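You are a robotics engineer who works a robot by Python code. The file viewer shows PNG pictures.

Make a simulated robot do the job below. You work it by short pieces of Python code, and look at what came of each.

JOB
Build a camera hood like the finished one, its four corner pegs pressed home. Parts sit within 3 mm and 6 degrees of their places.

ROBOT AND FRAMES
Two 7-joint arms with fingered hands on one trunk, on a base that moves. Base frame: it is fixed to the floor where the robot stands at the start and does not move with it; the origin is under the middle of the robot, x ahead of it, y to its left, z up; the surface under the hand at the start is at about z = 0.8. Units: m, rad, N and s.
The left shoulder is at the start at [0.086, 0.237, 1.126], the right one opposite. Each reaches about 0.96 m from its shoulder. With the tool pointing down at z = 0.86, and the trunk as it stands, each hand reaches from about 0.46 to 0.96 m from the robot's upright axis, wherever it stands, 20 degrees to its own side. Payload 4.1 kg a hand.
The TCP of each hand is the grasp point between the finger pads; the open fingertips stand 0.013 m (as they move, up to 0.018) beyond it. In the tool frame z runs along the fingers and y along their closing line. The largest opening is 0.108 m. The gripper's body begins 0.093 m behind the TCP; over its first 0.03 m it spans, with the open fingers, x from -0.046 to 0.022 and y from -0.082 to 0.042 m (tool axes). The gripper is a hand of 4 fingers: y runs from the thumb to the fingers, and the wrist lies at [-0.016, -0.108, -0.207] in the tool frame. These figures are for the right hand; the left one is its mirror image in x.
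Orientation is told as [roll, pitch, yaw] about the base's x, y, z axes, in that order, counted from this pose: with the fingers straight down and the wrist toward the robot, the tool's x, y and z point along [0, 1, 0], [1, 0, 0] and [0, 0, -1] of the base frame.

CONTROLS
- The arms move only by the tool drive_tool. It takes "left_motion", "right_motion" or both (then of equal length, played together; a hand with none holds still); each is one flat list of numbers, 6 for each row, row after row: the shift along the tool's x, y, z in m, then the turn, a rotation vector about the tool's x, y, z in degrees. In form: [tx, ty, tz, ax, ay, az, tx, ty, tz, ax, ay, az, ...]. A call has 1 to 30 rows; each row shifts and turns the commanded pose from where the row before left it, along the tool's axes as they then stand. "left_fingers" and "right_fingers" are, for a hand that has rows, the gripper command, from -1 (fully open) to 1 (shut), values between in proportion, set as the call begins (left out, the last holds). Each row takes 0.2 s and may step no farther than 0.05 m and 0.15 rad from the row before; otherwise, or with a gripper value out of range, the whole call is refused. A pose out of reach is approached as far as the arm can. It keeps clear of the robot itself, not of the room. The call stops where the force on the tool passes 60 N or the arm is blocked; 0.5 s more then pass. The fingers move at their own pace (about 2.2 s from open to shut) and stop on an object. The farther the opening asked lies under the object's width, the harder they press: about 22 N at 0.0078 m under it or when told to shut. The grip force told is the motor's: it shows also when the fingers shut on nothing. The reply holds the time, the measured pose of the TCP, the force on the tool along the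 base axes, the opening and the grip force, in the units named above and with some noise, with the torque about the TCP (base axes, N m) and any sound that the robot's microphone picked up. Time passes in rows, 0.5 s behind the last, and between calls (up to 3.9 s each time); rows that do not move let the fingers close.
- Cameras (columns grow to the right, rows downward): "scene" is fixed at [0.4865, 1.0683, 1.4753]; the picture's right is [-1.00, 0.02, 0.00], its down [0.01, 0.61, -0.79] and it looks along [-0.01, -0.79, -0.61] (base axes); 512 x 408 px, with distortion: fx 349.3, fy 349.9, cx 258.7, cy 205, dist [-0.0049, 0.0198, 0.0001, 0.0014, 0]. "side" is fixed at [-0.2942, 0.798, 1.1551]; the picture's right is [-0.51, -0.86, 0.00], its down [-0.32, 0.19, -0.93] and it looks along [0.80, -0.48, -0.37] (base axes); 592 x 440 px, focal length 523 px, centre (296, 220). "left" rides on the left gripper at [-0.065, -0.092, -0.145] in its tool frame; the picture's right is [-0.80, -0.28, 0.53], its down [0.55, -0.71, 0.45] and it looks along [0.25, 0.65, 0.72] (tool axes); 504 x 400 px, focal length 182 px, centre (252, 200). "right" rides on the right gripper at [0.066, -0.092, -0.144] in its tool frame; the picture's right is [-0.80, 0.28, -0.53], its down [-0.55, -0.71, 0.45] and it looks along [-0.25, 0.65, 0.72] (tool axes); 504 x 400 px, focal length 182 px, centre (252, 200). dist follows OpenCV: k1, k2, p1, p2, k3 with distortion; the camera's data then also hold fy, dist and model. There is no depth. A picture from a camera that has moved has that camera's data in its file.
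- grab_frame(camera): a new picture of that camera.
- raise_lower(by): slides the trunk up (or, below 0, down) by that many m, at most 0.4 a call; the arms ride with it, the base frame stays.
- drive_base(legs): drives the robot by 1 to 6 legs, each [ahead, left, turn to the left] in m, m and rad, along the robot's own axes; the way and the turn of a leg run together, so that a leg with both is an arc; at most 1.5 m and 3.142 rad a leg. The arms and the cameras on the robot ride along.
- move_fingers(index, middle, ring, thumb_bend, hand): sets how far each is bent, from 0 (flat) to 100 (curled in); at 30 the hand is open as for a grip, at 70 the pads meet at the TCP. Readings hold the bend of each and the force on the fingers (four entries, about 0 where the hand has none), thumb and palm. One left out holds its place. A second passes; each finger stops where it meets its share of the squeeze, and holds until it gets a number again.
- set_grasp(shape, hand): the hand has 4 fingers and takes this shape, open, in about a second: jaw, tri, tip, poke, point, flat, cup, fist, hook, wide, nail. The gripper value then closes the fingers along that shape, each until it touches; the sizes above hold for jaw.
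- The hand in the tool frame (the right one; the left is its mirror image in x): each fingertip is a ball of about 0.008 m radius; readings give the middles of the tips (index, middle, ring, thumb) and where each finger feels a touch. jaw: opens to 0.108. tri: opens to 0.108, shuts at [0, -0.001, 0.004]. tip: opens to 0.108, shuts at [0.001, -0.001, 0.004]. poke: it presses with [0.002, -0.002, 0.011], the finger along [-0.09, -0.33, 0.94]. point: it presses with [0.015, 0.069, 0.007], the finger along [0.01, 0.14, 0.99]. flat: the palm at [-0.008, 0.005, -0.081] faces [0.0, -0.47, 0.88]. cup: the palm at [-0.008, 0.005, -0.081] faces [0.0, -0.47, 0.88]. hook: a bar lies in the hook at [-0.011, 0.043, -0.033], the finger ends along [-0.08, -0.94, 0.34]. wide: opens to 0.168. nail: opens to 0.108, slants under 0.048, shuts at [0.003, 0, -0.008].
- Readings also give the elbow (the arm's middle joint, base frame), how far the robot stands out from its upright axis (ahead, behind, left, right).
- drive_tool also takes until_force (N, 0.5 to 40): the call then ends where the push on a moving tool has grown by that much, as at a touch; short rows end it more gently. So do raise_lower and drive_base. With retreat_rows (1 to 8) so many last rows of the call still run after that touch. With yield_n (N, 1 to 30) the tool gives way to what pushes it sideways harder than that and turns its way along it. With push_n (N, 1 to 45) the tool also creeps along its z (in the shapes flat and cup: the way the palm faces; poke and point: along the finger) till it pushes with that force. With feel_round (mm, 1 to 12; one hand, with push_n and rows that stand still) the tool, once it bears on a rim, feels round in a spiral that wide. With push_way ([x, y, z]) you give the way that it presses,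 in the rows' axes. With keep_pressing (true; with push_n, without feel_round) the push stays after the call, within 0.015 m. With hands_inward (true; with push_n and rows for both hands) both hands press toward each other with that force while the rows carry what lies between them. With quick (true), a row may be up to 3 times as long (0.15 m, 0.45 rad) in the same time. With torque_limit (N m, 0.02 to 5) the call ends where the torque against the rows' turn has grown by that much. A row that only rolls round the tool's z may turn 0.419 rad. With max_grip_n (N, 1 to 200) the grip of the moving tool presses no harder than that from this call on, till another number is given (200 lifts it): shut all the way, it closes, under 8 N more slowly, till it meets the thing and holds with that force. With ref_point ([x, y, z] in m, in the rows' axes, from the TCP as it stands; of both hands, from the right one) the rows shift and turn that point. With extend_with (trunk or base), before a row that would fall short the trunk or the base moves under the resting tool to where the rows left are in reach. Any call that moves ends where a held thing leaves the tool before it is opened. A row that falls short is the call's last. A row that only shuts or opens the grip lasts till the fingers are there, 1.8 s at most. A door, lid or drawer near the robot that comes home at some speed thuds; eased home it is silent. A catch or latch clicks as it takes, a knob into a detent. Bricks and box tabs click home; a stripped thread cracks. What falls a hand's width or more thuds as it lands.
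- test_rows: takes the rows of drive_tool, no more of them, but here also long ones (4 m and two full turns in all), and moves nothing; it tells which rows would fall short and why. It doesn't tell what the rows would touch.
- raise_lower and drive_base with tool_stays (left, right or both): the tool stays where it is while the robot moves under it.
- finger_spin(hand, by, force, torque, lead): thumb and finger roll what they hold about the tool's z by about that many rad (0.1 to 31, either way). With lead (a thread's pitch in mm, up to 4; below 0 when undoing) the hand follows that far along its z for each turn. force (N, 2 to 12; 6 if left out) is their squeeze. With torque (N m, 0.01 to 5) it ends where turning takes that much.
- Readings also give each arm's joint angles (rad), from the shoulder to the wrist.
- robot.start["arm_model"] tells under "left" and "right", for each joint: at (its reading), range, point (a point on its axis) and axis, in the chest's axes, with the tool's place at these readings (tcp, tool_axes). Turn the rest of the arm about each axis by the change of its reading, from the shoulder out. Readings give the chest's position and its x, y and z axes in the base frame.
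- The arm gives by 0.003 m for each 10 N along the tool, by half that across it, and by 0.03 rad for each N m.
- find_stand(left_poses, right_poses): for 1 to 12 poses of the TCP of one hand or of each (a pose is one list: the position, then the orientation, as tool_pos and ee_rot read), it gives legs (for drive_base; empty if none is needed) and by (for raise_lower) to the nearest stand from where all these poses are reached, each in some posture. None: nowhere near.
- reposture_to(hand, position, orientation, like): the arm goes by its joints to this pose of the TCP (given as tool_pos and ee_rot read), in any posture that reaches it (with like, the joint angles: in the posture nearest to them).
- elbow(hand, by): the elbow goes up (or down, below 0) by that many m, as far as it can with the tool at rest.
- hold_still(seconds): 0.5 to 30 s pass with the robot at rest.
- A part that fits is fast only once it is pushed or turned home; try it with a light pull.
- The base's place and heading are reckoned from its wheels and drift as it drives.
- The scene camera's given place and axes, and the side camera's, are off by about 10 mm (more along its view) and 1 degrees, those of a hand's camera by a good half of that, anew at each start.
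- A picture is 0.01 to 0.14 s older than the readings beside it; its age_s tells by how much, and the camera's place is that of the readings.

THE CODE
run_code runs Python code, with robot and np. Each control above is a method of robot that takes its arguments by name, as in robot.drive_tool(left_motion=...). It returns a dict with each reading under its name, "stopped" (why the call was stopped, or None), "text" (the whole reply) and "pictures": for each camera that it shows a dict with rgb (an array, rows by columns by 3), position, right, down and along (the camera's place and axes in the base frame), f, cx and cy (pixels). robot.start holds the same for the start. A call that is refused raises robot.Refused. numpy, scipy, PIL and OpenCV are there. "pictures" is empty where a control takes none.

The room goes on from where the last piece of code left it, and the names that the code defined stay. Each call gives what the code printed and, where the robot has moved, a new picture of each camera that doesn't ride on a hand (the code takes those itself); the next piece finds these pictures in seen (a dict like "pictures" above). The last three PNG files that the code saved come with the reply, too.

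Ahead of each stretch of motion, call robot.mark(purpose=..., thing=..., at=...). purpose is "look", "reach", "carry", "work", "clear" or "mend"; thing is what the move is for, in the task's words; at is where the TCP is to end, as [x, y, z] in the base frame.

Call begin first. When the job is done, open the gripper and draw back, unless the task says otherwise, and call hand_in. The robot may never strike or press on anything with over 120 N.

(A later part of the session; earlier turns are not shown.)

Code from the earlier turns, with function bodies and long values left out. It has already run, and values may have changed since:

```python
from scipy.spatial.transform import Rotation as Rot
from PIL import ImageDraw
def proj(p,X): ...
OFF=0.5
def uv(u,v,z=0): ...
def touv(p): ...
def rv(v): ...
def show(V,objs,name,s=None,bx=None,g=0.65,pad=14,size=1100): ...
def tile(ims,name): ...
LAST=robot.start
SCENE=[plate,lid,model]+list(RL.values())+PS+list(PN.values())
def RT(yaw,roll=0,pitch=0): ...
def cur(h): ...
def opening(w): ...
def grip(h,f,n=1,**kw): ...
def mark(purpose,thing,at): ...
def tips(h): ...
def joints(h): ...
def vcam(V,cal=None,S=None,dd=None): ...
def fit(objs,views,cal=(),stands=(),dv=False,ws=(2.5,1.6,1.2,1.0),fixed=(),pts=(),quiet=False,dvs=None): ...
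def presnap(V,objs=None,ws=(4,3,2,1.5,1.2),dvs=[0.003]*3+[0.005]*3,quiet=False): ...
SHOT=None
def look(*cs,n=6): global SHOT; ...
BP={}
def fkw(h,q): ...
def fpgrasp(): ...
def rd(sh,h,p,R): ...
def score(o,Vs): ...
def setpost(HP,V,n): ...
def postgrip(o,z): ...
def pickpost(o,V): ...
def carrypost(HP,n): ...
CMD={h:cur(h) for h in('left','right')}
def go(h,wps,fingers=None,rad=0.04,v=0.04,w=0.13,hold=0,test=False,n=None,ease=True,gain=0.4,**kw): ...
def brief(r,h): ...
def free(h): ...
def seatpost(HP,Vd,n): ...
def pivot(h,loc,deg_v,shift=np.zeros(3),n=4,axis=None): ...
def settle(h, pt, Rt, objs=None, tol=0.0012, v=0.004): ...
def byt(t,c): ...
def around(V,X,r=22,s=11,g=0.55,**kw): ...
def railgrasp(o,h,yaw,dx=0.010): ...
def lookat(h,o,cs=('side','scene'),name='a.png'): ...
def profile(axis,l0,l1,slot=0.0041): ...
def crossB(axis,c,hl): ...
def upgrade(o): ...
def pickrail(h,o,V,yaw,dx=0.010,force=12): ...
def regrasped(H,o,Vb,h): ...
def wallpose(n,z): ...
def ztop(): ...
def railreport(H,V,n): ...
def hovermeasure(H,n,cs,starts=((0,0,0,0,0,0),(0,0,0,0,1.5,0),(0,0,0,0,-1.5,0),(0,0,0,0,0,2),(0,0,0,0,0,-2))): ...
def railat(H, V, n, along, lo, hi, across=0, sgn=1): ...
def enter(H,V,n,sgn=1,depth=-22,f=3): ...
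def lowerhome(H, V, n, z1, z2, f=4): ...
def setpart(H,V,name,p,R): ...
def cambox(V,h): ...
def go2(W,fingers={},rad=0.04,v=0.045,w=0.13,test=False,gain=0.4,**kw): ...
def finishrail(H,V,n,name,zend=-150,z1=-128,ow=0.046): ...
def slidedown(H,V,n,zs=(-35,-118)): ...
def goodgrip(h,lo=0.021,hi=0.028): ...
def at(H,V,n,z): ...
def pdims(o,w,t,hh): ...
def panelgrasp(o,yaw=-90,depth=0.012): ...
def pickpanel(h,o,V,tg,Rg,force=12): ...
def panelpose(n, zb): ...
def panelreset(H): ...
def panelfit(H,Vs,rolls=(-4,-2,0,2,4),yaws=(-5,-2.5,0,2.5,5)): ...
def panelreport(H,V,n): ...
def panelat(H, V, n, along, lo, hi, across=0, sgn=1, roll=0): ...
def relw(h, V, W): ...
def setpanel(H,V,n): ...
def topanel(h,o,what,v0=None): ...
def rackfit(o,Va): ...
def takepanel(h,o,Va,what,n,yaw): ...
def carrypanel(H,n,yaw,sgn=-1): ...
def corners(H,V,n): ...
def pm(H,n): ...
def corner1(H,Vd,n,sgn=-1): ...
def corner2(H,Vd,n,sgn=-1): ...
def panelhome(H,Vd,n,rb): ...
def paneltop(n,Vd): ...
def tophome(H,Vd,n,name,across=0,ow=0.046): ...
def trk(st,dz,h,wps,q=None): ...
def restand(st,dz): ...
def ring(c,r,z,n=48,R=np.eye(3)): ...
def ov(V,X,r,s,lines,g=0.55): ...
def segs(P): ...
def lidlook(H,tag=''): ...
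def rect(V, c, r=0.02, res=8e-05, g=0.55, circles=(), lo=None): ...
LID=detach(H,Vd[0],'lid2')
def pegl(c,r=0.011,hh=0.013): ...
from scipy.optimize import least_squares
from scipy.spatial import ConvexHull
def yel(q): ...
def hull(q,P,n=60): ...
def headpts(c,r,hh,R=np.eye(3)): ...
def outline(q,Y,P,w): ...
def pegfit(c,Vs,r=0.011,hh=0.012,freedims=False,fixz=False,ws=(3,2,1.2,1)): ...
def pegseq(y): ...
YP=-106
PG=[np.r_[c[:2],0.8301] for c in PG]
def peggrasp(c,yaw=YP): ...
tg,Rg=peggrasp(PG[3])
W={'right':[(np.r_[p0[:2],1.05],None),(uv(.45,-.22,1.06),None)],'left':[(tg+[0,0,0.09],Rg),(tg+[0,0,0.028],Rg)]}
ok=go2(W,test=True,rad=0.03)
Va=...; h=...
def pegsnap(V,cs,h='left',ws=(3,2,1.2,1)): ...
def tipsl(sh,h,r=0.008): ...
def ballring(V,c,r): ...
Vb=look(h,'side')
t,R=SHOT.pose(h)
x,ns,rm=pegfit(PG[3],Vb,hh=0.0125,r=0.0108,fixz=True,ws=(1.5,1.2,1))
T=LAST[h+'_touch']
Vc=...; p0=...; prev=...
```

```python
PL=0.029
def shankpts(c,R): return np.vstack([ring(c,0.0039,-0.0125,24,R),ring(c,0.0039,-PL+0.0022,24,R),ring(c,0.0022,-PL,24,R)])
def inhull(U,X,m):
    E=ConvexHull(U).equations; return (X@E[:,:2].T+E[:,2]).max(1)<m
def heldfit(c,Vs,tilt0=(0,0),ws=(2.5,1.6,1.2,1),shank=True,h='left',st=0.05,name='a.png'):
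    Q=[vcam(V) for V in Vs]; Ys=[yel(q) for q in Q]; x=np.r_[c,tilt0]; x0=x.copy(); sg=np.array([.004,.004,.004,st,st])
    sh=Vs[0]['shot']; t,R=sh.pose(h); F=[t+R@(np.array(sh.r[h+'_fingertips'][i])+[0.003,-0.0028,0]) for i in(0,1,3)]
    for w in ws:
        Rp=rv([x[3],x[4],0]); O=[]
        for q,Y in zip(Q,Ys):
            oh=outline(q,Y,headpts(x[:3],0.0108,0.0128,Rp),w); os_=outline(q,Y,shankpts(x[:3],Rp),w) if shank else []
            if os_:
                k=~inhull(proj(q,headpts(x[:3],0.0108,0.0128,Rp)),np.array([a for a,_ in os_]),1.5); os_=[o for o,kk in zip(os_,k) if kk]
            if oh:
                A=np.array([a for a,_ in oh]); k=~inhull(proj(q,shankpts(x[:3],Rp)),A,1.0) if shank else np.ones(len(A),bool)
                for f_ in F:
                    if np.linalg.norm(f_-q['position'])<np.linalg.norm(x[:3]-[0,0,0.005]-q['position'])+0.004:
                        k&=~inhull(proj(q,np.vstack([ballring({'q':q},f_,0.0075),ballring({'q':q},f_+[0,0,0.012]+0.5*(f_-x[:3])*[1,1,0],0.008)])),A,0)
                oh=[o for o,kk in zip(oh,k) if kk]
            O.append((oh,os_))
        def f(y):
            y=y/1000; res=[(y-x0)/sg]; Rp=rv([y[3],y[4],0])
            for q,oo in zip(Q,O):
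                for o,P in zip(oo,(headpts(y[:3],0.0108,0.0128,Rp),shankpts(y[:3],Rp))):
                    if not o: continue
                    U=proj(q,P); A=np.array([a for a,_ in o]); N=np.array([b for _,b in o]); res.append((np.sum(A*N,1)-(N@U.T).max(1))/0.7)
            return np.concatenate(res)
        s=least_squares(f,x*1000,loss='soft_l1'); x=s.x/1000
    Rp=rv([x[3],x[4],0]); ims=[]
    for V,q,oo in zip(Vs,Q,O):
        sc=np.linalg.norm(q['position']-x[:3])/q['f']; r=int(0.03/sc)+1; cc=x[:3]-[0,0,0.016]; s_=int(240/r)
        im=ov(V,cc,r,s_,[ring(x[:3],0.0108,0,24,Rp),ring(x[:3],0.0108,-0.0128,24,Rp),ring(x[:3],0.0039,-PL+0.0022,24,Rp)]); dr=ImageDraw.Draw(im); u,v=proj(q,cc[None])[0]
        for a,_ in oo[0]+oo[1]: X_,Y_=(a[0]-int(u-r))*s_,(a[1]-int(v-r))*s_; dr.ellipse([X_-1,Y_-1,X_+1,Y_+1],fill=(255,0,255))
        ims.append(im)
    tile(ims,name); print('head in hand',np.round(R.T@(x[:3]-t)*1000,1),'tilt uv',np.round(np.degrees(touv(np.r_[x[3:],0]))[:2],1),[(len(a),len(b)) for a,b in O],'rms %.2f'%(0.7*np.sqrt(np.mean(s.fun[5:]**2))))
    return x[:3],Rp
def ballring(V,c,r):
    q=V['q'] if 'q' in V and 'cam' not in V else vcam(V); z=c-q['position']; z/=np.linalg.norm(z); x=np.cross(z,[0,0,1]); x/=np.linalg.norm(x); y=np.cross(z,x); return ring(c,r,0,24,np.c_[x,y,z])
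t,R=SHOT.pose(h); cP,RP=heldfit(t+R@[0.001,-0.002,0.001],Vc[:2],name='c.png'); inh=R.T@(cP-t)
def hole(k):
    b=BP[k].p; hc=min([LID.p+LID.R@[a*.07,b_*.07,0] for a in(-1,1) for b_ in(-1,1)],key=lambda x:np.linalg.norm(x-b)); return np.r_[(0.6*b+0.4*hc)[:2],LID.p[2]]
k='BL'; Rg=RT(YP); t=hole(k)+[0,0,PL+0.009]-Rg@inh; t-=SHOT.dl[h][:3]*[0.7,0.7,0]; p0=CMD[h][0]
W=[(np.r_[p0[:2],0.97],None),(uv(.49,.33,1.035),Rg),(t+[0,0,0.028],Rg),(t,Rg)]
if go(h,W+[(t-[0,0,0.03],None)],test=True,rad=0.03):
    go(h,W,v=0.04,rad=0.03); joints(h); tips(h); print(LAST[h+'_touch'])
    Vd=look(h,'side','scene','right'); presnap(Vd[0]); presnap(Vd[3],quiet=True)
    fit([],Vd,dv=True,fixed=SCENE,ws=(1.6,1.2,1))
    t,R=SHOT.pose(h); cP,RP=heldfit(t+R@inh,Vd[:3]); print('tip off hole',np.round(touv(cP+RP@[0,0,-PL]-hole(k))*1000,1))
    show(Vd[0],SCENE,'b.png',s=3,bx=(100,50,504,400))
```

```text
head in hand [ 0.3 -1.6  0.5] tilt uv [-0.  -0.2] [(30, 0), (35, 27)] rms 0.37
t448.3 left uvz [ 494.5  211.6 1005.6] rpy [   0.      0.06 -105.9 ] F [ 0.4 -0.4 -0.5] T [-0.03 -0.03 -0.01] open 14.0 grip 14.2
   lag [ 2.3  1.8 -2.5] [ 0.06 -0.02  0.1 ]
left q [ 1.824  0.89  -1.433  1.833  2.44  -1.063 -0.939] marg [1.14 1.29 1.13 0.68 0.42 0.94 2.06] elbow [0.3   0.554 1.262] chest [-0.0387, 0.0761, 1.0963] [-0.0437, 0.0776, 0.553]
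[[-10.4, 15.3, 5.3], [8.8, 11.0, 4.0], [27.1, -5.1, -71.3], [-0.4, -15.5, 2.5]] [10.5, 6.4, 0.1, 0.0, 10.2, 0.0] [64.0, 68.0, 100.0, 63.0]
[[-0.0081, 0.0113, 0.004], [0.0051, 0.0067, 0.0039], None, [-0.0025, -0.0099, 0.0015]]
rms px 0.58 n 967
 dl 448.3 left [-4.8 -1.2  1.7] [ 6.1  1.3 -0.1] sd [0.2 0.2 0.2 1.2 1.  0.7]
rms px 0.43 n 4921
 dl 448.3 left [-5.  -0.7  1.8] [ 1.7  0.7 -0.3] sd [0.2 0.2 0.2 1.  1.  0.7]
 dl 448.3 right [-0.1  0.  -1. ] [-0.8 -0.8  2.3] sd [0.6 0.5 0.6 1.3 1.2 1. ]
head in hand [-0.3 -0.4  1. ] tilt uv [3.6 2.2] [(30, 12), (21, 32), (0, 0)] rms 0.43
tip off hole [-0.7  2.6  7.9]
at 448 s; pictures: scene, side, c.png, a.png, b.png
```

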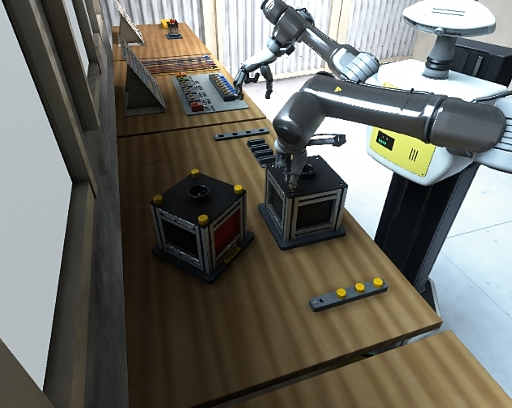

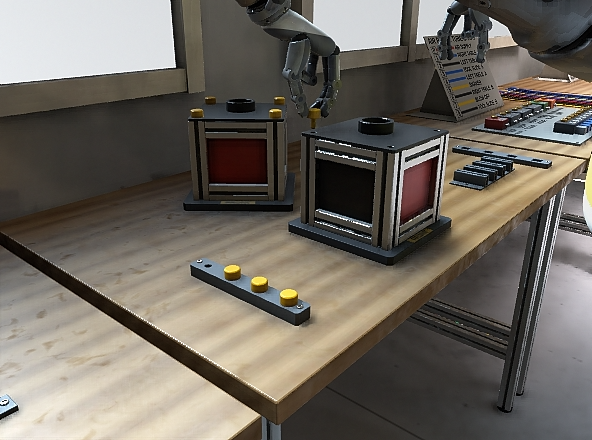

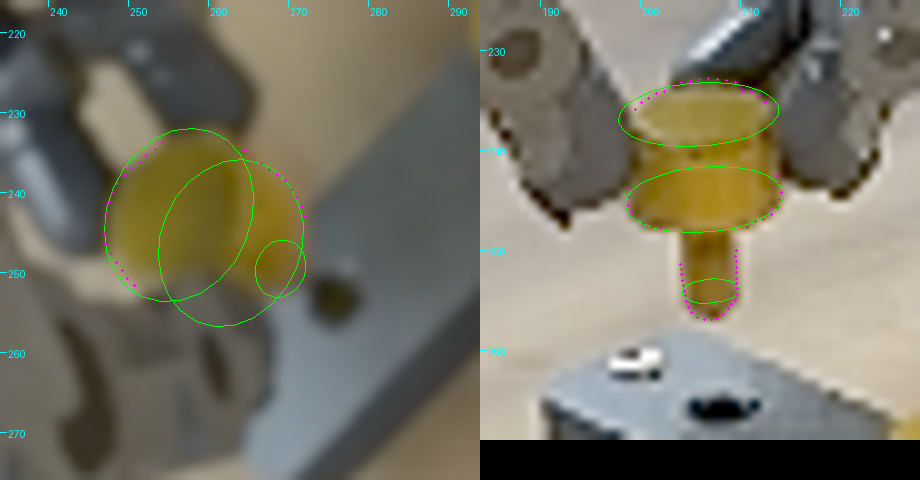

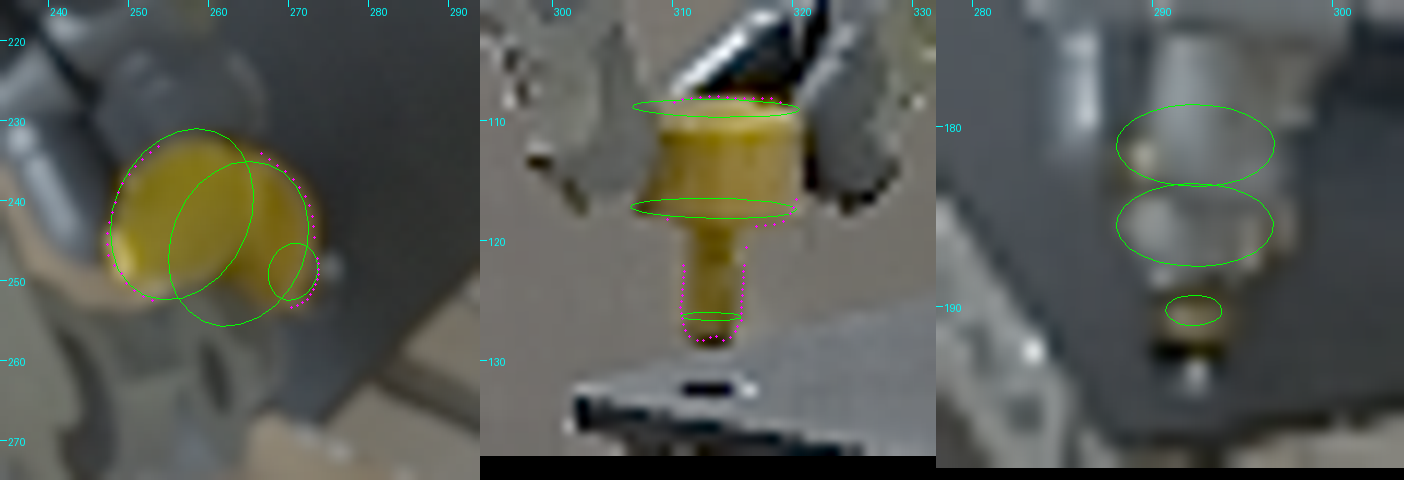

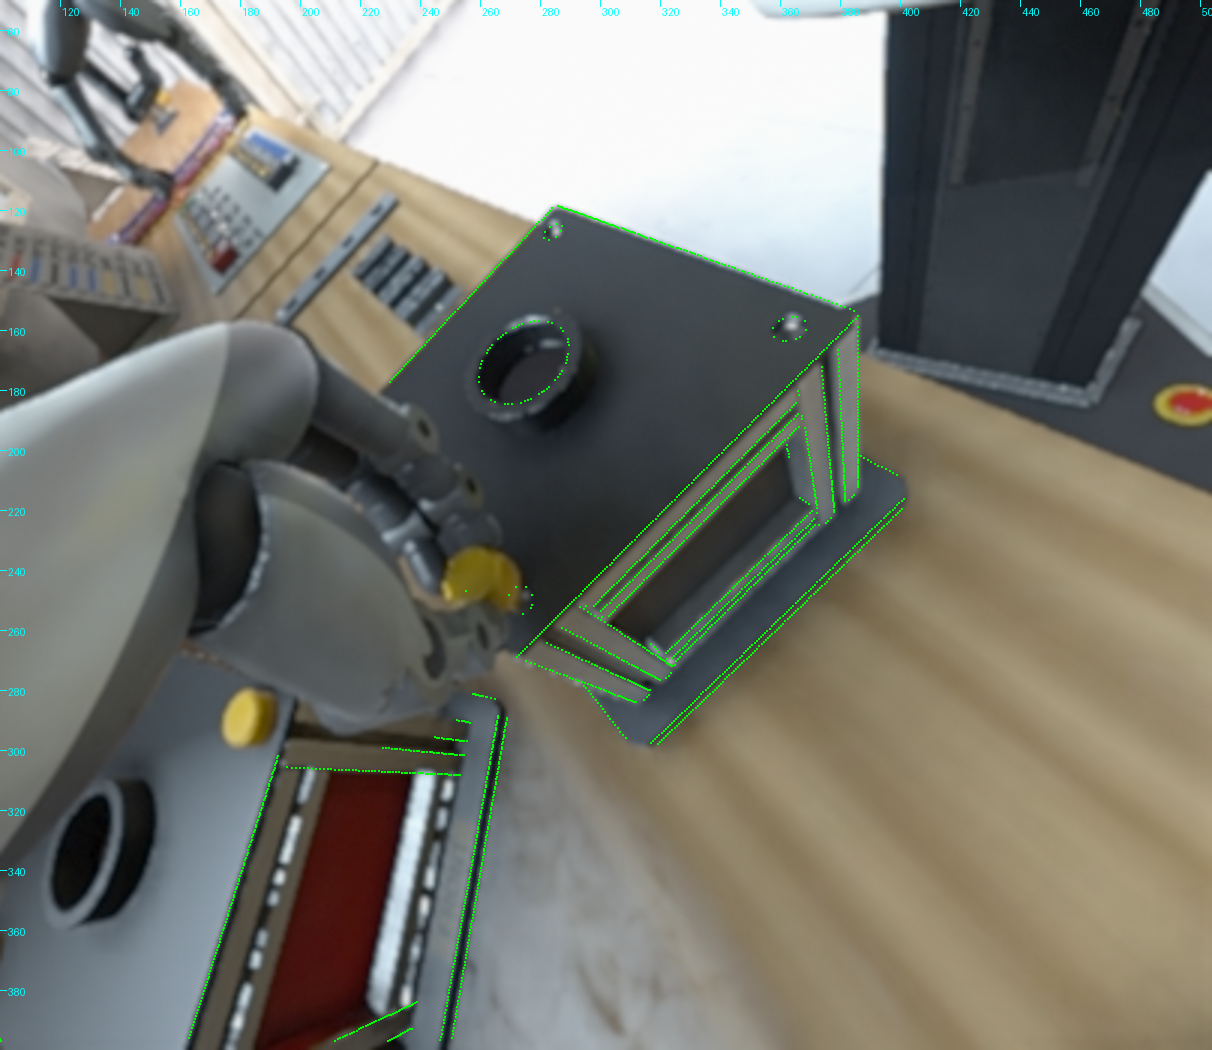

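```python
import inspect
Vd=look('left','side','scene','right',n=12)
print([type(V) for V in Vd], Vd[0].keys())
H=hole(k); print(touv(H)*1000, touv(cP)*1000)
for V in Vd:
    try: presnap(V)
    except Exception as e: print('err',e)
ims=[]
for V in Vd:
    q=vcam(V); sc=np.linalg.norm(q['position']-H)/q['f']; r=int(0.04/sc)+1; s_=max(1,int(400/r))
    print(sc*1000, np.round(touv(q['position']-H)*1000))
    ims.append(ov(V,H+[0,0,0.018],r,s_,[ring(H,0.0054,0)]))
tile(ims[:2],'a.png'); tile(ims[2:],'b.png')
```

```text
[<class 'dict'>, <class 'dict'>, <class 'dict'>, <class 'dict'>] dict_keys(['cam', 'p', 'img', 'stand', 'dv', 'objs', 'tool', 'tips', 'elbow', 'sh', 'shot'])
[488.9919 210.6472 969.619 ] [ 489.4041  211.3886 1006.4261]
rms px 0.58 n 973
 dl 448.3 left [-5.5 -1.2  1.9] [6.4 0.5 0.1] sd [0.2 0.2 0.2 1.2 1.  0.7]
rms px 0.38 n 2229
rms px 0.40 n 1334
rms px 0.36 n 387
 dl 448.3 right [ 0.7 -0.5 -2.4] [ 1.5 -3.3  4.7] sd [1.2 0.8 1.  2.7 2.8 1.8]
1.1853942217699291 [-38. 101. 187.]
1.6021527534259268 [-513.  638.  182.]
2.5421898057117085 [312. 652. 516.]
2.2982535723262973 [-104. -334.  230.]
at 448 s; pictures: a.png, b.png
```

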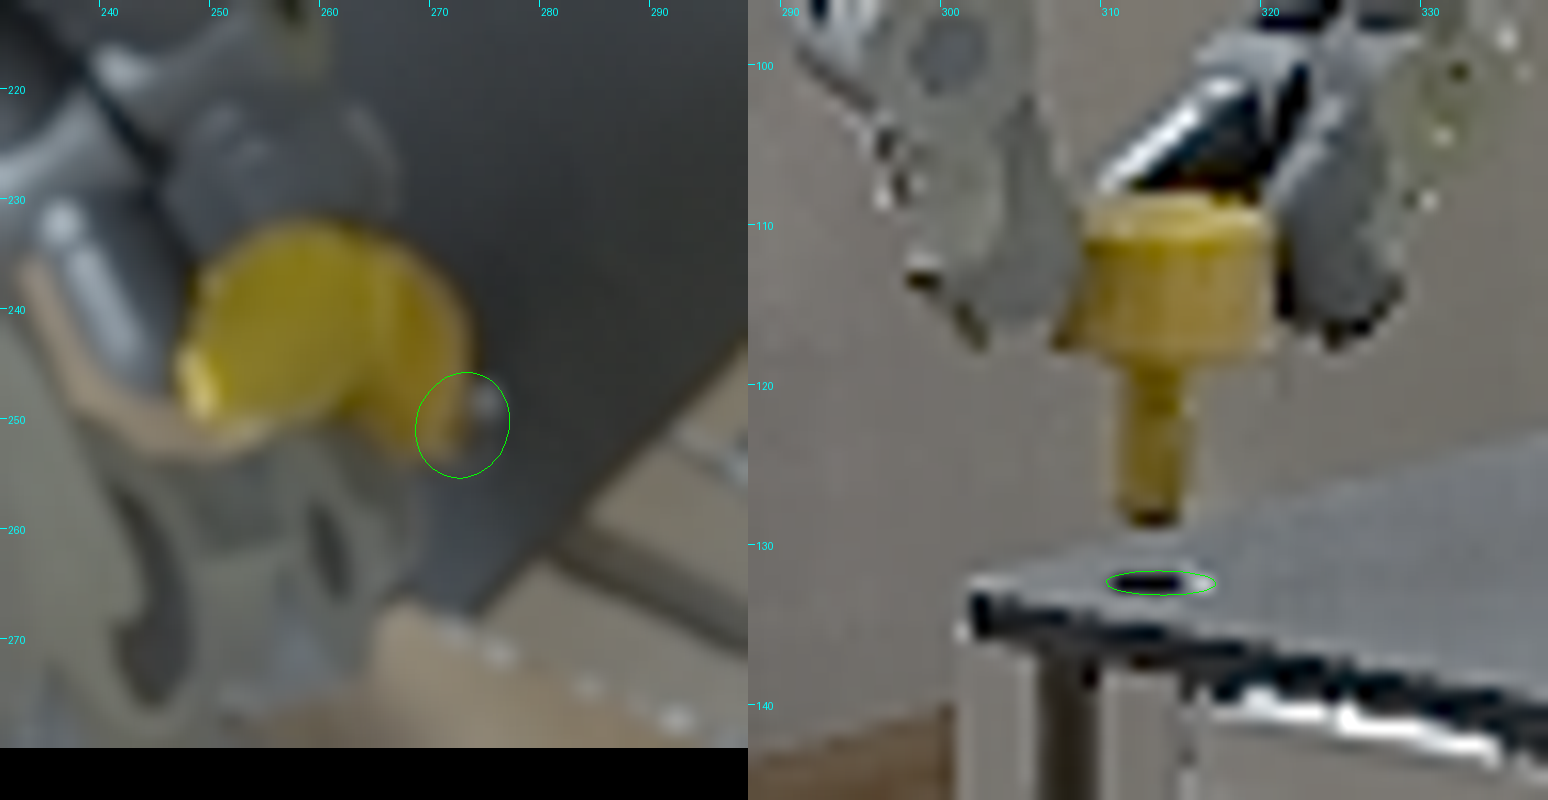

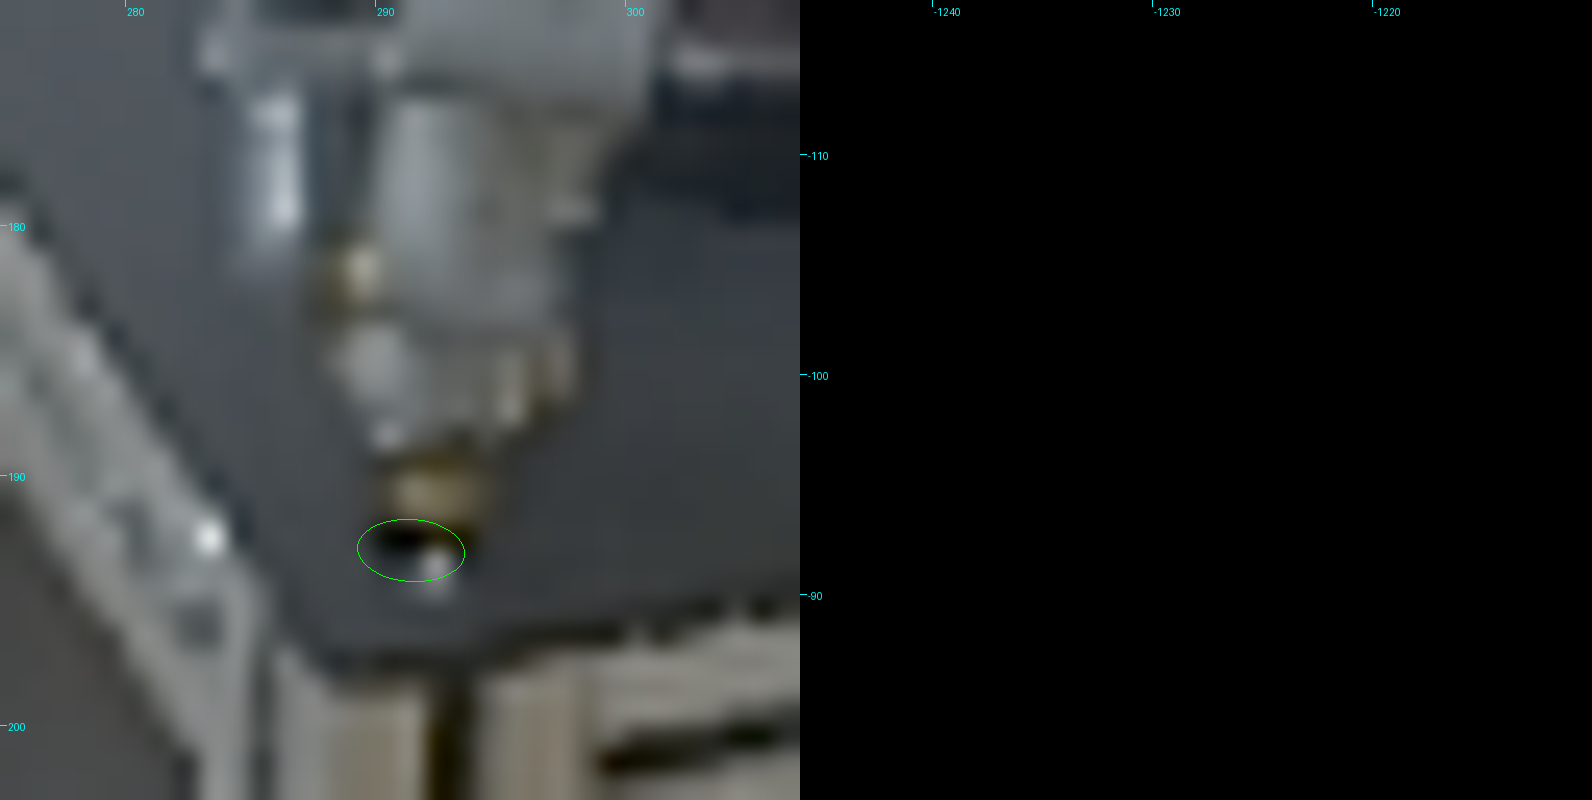

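```python
for st in (0.02,0.1):
    c1,R1=heldfit(cP,Vd[:3],(0,0),st=st,name='a.png')
    tip=c1+R1@[0,0,-PL]; print(st,'tip off',np.round(touv(tip-H)*1000,1),'top',np.round(touv(c1-H)*1000,1))
q=vcam(Vd[1]); Y=yel(q)
np.set_printoptions(linewidth=220)
print(np.round(Y[106:131,304:325]*(100/Y[106:131,304:325].max())).astype(int))
print(OFF)
print(LAST['text'])
```

```text
head in hand [-0.6 -0.8  1.1] tilt uv [3.  0.3] [(30, 10), (23, 33), (0, 0)] rms 0.43
0.02 tip off [-0.4  2.2  7.8] top [-0.3  0.7 36.8]
head in hand [-0.2 -0.2  1. ] tilt uv [5.6 1.2] [(30, 12), (23, 35), (0, 0)] rms 0.43
0.1 tip off [-0.7  2.8  8. ] top [-0.1 -0.  36.9]
[[  2   4   4   7  10   2 -10 -12 -14 -25   0  11   7   7   6   0  -3 -14 -16 -18 -15]
 [  6   4   4   7  10   6   0   2  12   0   0   6   0   0   0  10  -8 -13 -20 -14 -13]
 [  6   4   4   8  16  24  32  43  50  58  65  65  70  67  70  16  11 -10 -17 -13 -11]
 [  6   4   4   7  29  46  59  64  72  80  86  90  86  80  71  52  35   5 -12 -11  -7]
 [  6   4   2   6  30  57  71  71  82  87  91  90  93  92  89  75  48  22  -5  -7  -4]
 [  4   4   2   4  26  56  68  84  88  93  95  98 100  96  88  76  54  26   0  -5  -5]
 [  4   2   0   4  23  53  69  75  81  84  87  86  88  80  77  66  48  13   3  -5  -2]
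 [  2   0   2   8  30  51  64  71  75  78  79  80  82  76  72  62  46   0   3  -2  -5]
 [  0   0   2  17  42  55  68  70  75  78  76  78  76  75  71  62  41   0   6  -2  -5]
 [  0   0   9  28  47  60  69  71  75  78  78  78  77  75  72  60  43   0   8   3  -2]
 [  4   7  15  35  50  59  68  72  75  77  76  78  76  73  70  57  40  20  12   9   4]
 [  9  11  17  32  45  52  60  66  72  72  74  74  70  66  61  51  31  20  11   9  11]
 [ 11  10  12  18  26  33  46  61  70  72  72  70  62  55  48  38  28  17  11  11  11]
 [ 11  10  11  11  13  18  31  50  61  57  68  61  44  32  26  20  15  14  13  11  12]
 [ 10  10  10  10  11  14  27  45  59  62  70  56  33  17  16  13  12  12  11  13  12]
 [ 11  10  12  10  11  16  28  49  61  54  68  48  29  14  13  11  11  11  13  13  12]
 [ 11  10  11  11  13  17  30  52  62  69  65  54  29  14  11  11  11  13  13  11  13]
 [ 13  11  10  11  13  19  32  53  66  68  65  52  26  14  11  11  13  13  13  13  13]
 [ 11  11   9  11  13  17  33  57  68  67  66  49  23  14  13  11  13  13  13  11  11]
 [ 11  11  10  10  11  19  33  54  68  68  63  47  22  14  11  11  11  10  10   8   5]
 [ 11  11  10  10  11  16  32  53  61  62  61  43  22  12   9   8   5   5   3  -2  -5]
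 [ 10  10  11  10  11  14  27  44  50  52  50  27  14   6   3   0  -3  -6  -7  -9 -10]
 [ 10  11  11  11  10  11  15  26  27   7  28   9   1  -3  -6  -9  -9 -12 -13 -13 -14]
 [ 10  10  10   8   7   5   3   2   0  -1  -4  -7  -9 -11 -13 -14 -14 -14 -14 -14 -14]
 [  5   3   3   0  -3  -4  -6  -7  -9 -10 -13 -15 -15 -14 -13 -12 -14 -14 -14 -14 -12]]
0.5
t: 448.3
left_tool_pos: [0.4026, 0.3552, 1.0056]
left_ee_rot: [0.0, 0.001, -1.526]
left_wrist_force: [0.5, -0.3, -0.5]
left_ft_torque: [-0.02, -0.04, -0.01]
left_opening: 0.014
left_finger_force: 14.2
left_shape: tri
left_bend: [64.0, 68.0, 100.0, 63.0]
left_finger forces: [10.5, 6.4, 0.1, 0.0, 10.2, 0.0]
left_fingertips: [[-0.0104, 0.0153, 0.0053], [0.0088, 0.011, 0.004], [0.0271, -0.0051, -0.0713], [-0.0004, -0.0155, 0.0025]]
left_touch: [[-0.0081, 0.0113, 0.004], [0.0051, 0.0067, 0.0039], -, [-0.0025, -0.0099, 0.0015]]
left_joint angles: [1.824, 0.89, -1.433, 1.833, 2.44, -1.063, -0.939]
left_elbow: [0.1089, 0.6201, 1.2622]
right_tool_pos: [0.4943, -0.0689, 1.0632]
right_ee_rot: [-0.011, -0.003, -0.038]
right_wrist_force: [-0.6, -0.8, -1.3]
right_ft_torque: [-0.03, 0.01, -0.01]
right_opening: 0.0699
right_finger_force: 0.0
right_shape: tri
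right_bend: [44.0, 44.0, 95.0, 44.0]
right_finger forces: [0.1, 0.0, 0.0, 0.1, 0.1, 0.0]
right_fingertips: [[0.0098, 0.0423, 0.004], [-0.0087, 0.0429, 0.004], [-0.0271, -0.0081, -0.0604], [-0.0056, -0.0439, 0.0025]]
right_joint angles: [2.375, 2.037, -1.854, 2.363, -1.684, 1.651, -1.871]
right_elbow: [0.3304, -0.4048, 1.2161]
left joints allow a turn about the tool's z of: [2.443, -0.873]
trunk travel left (down, up): [-0.604, 0.336]
robot x, y, heading: [-0.0437, 0.0776, 0.553]
stands out: [0.649, 0.289, 0.451, 0.684]
chest position: [-0.0387, 0.0761, 1.0963]
chest axes: [[0.8518, 0.5238, -0.0032], [-0.5238, 0.8518, 0.0013], [0.0034, 0.0006, 1.0]]
at 448 s; pictures: a.png
```

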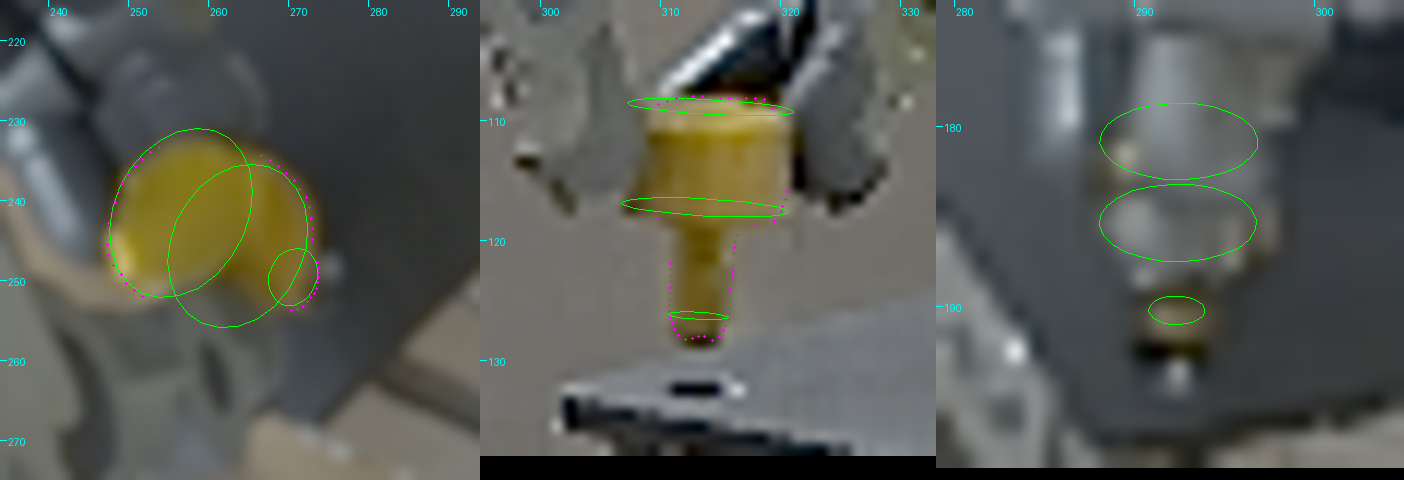

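```python
c1,R1=heldfit(cP,Vd[:3],(0,0),st=0.025,name='a.png')
def pegto(V,c,Rp,tipto,k=1.0,h='left'):
    # tool pose (reading frame) that puts the peg's tip at tipto with the peg upright
    sh=V['shot']; t,R=sh.pose(h); tip=c+Rp@[0,0,-PL]
    D=rv(-k*Rot.from_matrix(Rp).as_rotvec()); return rd(sh,h,tipto+D@(t-tip),D@R)
W=relw(h,Vd[0],[pegto(Vd[0],c1,R1,H+[0,0,0.001],0.9)])
print(np.round(touv(W[0][0]-CMD[h][0])*1000,1))
inP=(Vd[0]['shot'].pose(h)[1].T@(c1-Vd[0]['shot'].pose(h)[0]), Vd[0]['shot'].pose(h)[1].T@R1)
mark('carry','corner peg',W[0][0])
r=go(h,W,v=0.003,until_force=5)
def pegview(name='a.png',st=0.025):
    global Vd,c1,R1
    dl0=Vd[0]['shot'].dl[h].copy()
    Vd=look('left','side','scene',n=10); Vd[0]['shot'].dl[h]=dl0
    for V in Vd: presnap(V,quiet=True)
    t,R=Vd[0]['shot'].pose(h); c0=t+R@inP[0]; til=Rot.from_rotvec(np.cross([0,0,1],R@inP[1]@[0,0,1])).as_rotvec()[:2]
    print('predicted tip off',np.round(touv(c0+R@inP[1]@[0,0,-PL]-H)*1000,1))
    c1,R1=heldfit(c0,Vd,til,st=st,name=name)
    print('tip off',np.round(touv(c1+R1@[0,0,-PL]-H)*1000,1),'top',np.round(touv(c1-H)*1000,1))
    ims=[]
    for V in Vd:
        q=vcam(V); sc=np.linalg.norm(q['position']-H)/q['f']; r=int(0.032/sc)+1; s_=max(1,int(300/r))
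        ims.append(ov(V,H+[0,0,0.012],r,s_,[ring(H,0.0054,0)]))
    tile(ims,'b.png')
pegview()
```

```text
head in hand [-0.5 -0.7  1. ] tilt uv [3.6 0.5] [(30, 10), (23, 34), (0, 0)] rms 0.43
[ 0.3 -0.6 -6.8]
t449.8 left uvz [ 493.6  211.  1000.7] rpy [   1.32   -2.86 -105.9 ] F [ 0.9 -0.   0.9] T [-0.01  0.01  0.01] open 13.7 grip 17.6
   lag [0.2 1.2 0.4] [ 0.11 -0.05  0.1 ]
predicted tip off [-0.3  0.5  1.4]
head in hand [-0.4  0.3  1. ] tilt uv [ 1.1 -0.7] [(31, 10), (18, 0), (0, 0)] rms 0.46
tip off [-0.1  0.   1.5] top [-0.5 -0.5 30.5]
at 450 s; pictures: scene, side, a.png, b.png
```

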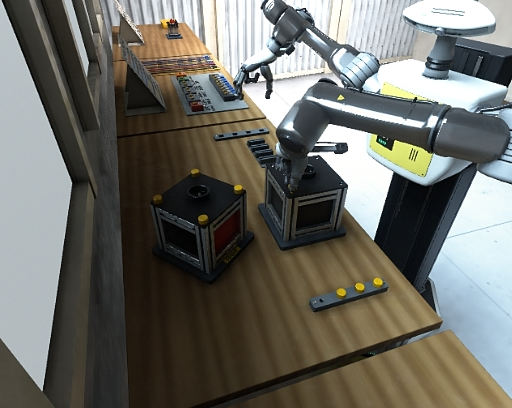

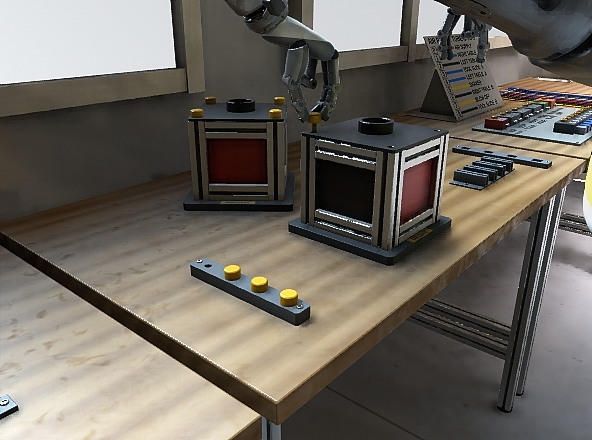

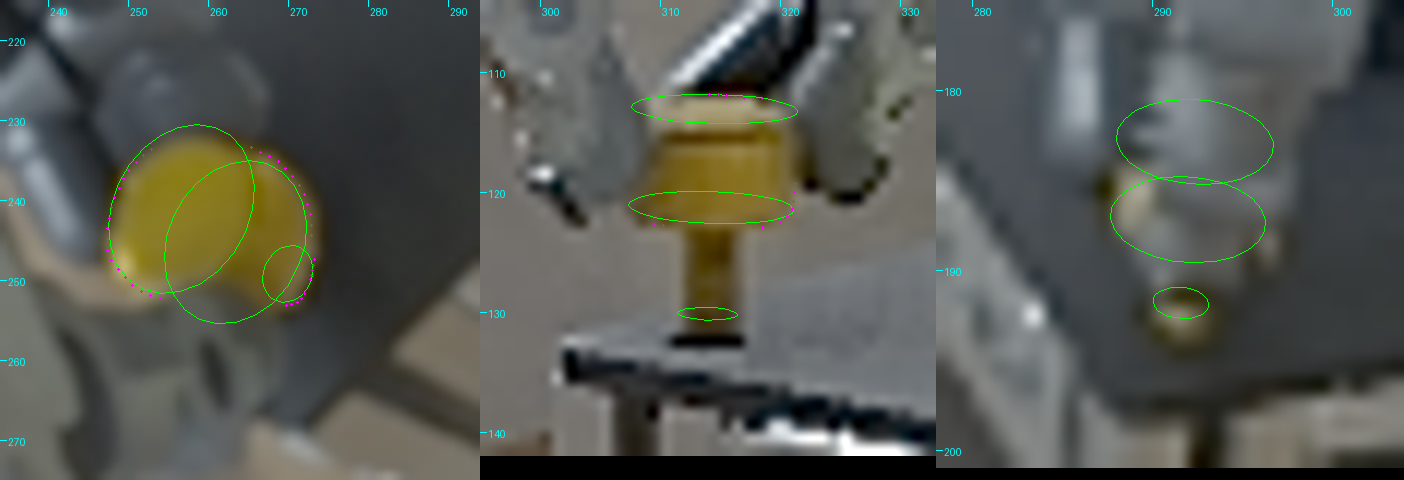

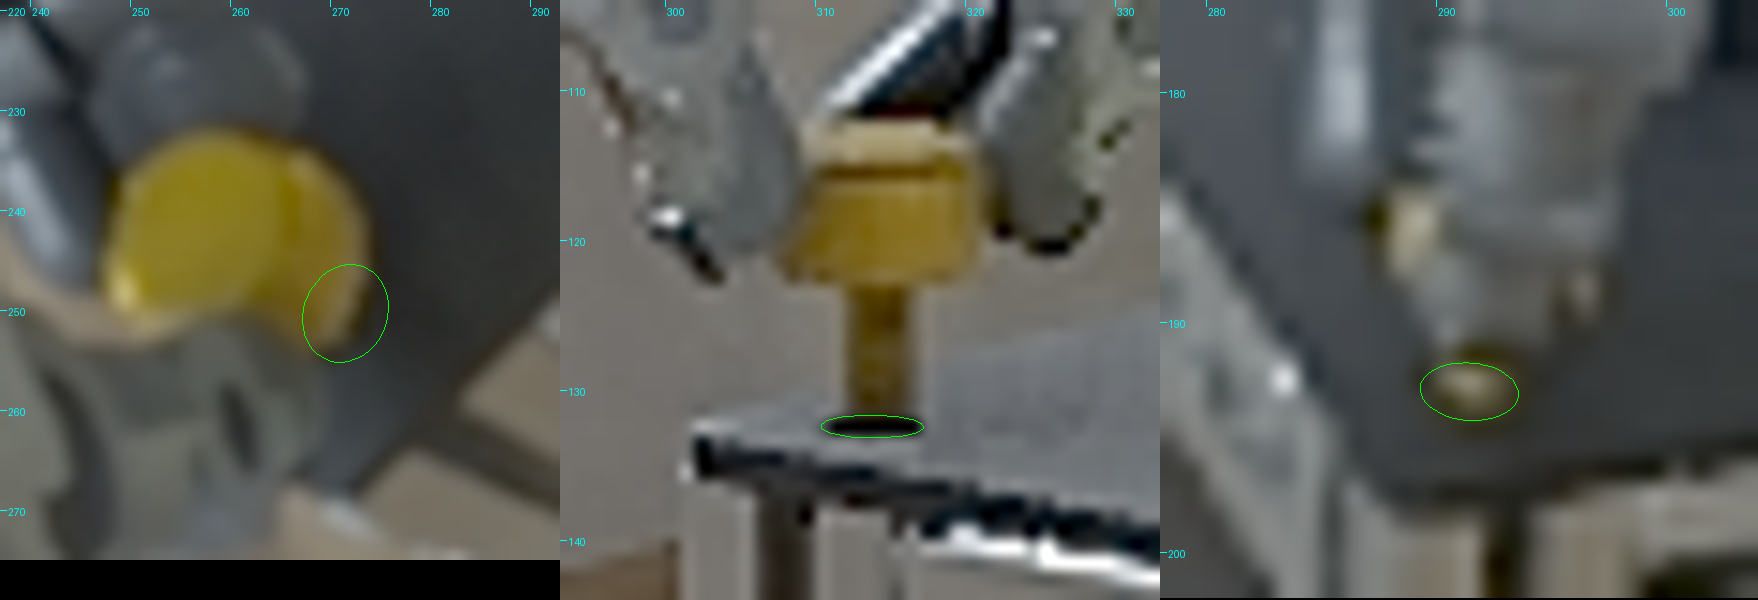

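```python
t0=cur(h)[0].copy(); top0=c1.copy()
mark('work','corner peg',t0-[0,0,0.017])
r=go(h,[(CMD[h][0]+uv(0.0004,0.0002,-0.017),None)],v=0.002,until_force=8,hold=0)
print(r['stopped'],[l for l in r['text'].split('\n') if 'sound' in l.lower() or 'click' in l.lower()], r['left_finger forces'], 'sunk',(t0-cur(h)[0])[2]*1000)
pegview()
```

```text
t452.6 left uvz [493.4 210.6 986.4] rpy [   1.32   -2.86 -105.9 ] F [0.3 0.4 1.9] T [0. 0. 0.] open 14.0 grip 19.8
   > stopped in row 11 (left hand): the force on the tool changed by as much as was asked; the commanded pose now lies on the row's line, as far along as the tool got
   lag [-0.4  0.1 -0. ] [ 0.07 -0.03  0.06]
stopped in row 11 (left hand): the force on the tool changed by as much as was asked; the commanded pose now lies on the row's line, as far along as the tool got [] [14.9, 7.0, 0.0, 0.0, 15.8, 0.1] sunk 14.29999999999987
predicted tip off [  0.6  -0.5 -11.3]
head in hand [0.5 1.4 1.3] tilt uv [ 1.6 -0.5] [(23, 12), (21, 0), (0, 0)] rms 0.33
tip off [  1.2  -2.2 -11.4] top [ 0.9 -3.  17.6]
at 453 s; pictures: scene, side, a.png, b.png
```

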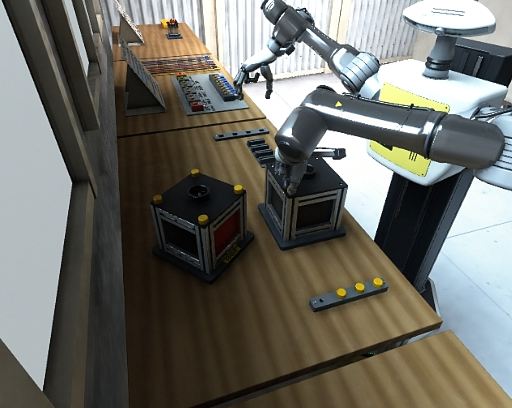

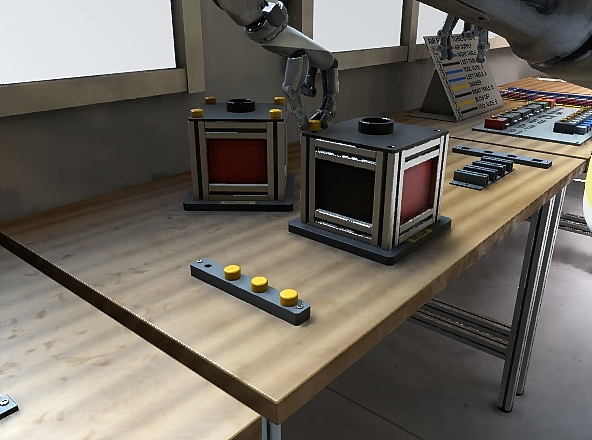

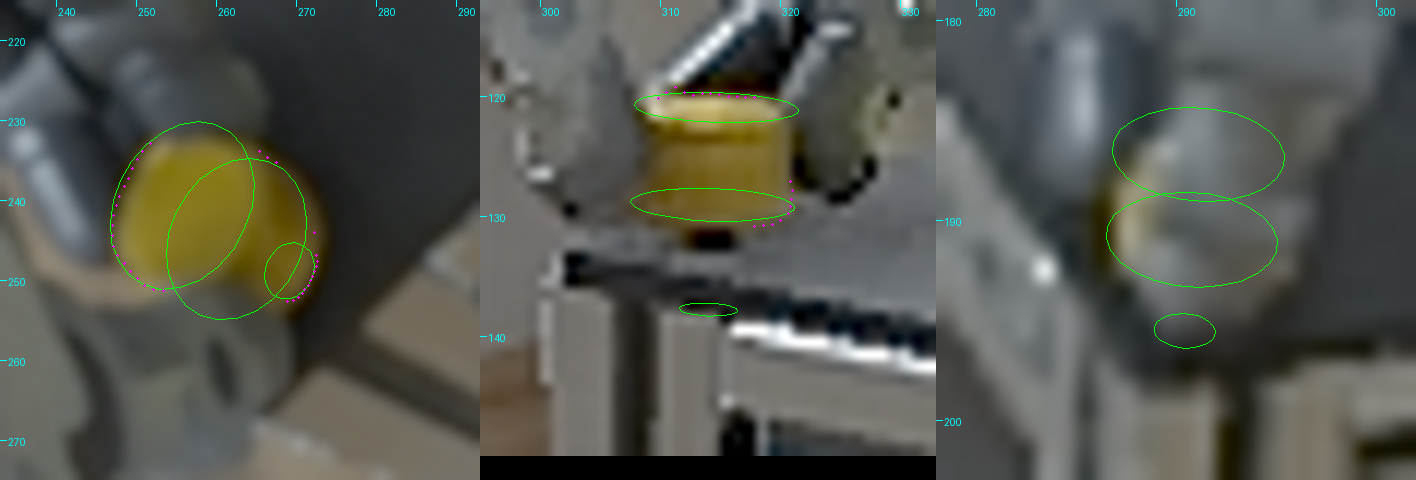

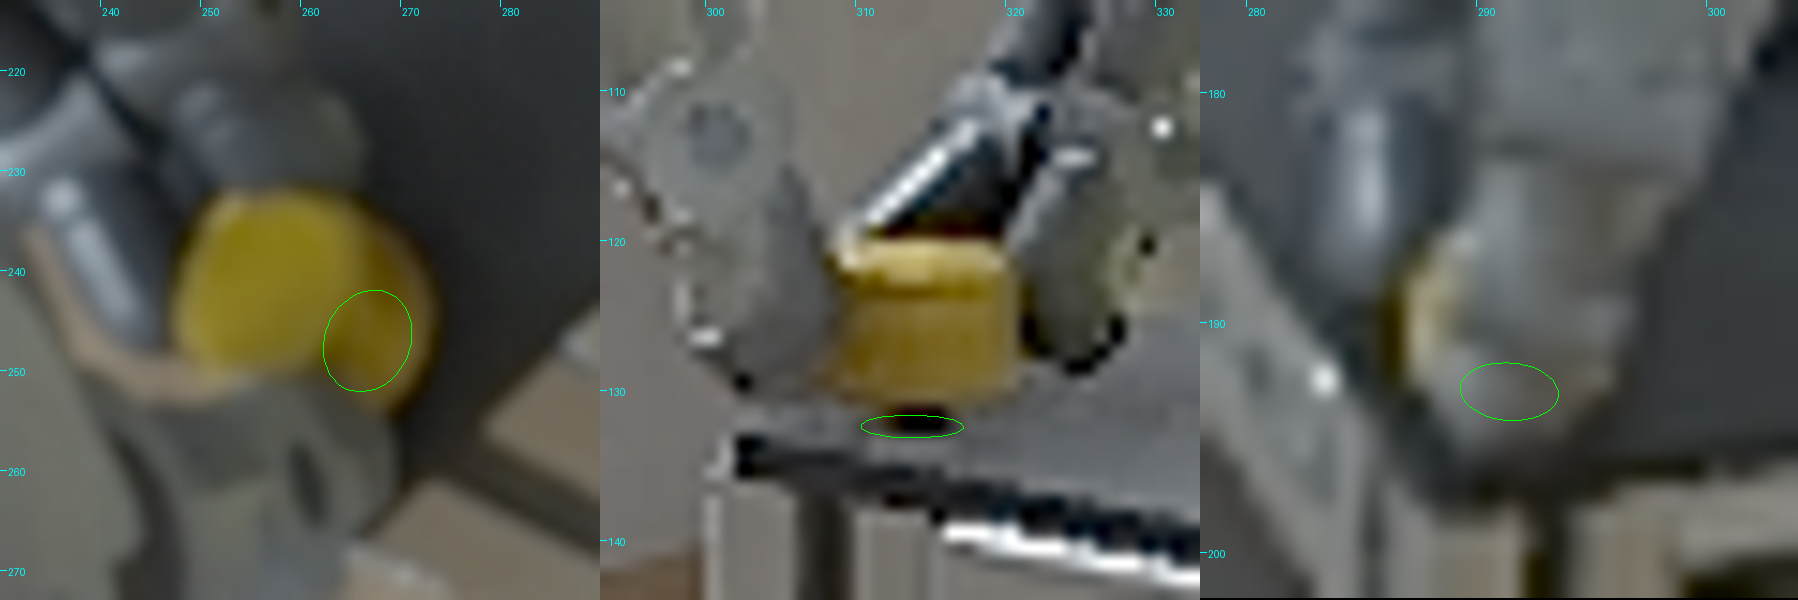

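```python
t1=cur(h)[0].copy()
mark('work','corner peg',t1-[0,0,0.004])
r=go(h,[(CMD[h][0]+uv(0,0,-0.014),None)],v=0.0015,until_force=25,ease=False,max_grip_n=30,fingers=1)
print(r['text'][:900]); print('sunk',(t1-cur(h)[0])[2]*1000)
pegview()
```

```text
t455.1 left uvz [494.8 209.7 981.2] rpy [   1.38   -3.15 -105.78] F [ 3.7  0.  21.4] T [-0.12  0.24  0.08] open 10.9 grip 22.0
   > heard: snap
   lag [ 1.2 -0.8  8.8] [-0.25  0.    0.15]
t: 455.1
left_tool_pos: [0.4035, 0.3535, 0.9812]
left_ee_rot: [0.024, -0.055, -1.524]
left_wrist_force: [3.5, 1.2, 21.4]
left_ft_torque: [-0.19, 0.19, 0.08]
left_opening: 0.0109
left_finger_force: 22.0
left_shape: tri
left_bend: [65.0, 72.0, 100.0, 65.0]
left_finger forces: [30.9, 3.3, 0.1, 0.0, 20.7, 0.0]
left_fingertips: [[-0.0109, 0.0144, 0.0038], [0.01, 0.002, -0.0004], [0.0271, -0.0051, -0.0713], [-0.001, -0.0117, 0.0021]]
left_touch: [[-0.0109, 0.0136, 0.0077], [0.0052, 0.0014, 0.0001], -, [-0.002, -0.0098, 0.0036]]
left_joint angles: [1.744, 0.899, -1.412, 1.852, 2.414, -1.007, -0.976]
left_elbow: [0.1044, 0.6276, 1.237]
right_tool_pos: [0.4927, -0.0682, 1.0622]
right_ee_rot: [-0.011, -0.003, -0.038]
right_wrist_force: [-0.3, 0.6, -1.3]
right_ft_torque: [0.0, 0.02, 0.01]
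right_opening: 0.0699
right_finger_force: 0.1
right_shape: tri
right_bend: [44.0, 44.0, 95.0, 44.0]
right_finge
sunk 5.200000000000093
predicted tip off [  2.1  -0.5 -17. ]
head in hand [-1.1  0.8 -0.4] tilt uv [ 0. -0.] [(11, 0), (11, 0), (0, 0)] rms 0.27
tip off [  1.1  -1.8 -15.5] top [ 1.  -1.8 13.5]
at 455 s; pictures: scene, side, a.png, b.png
```

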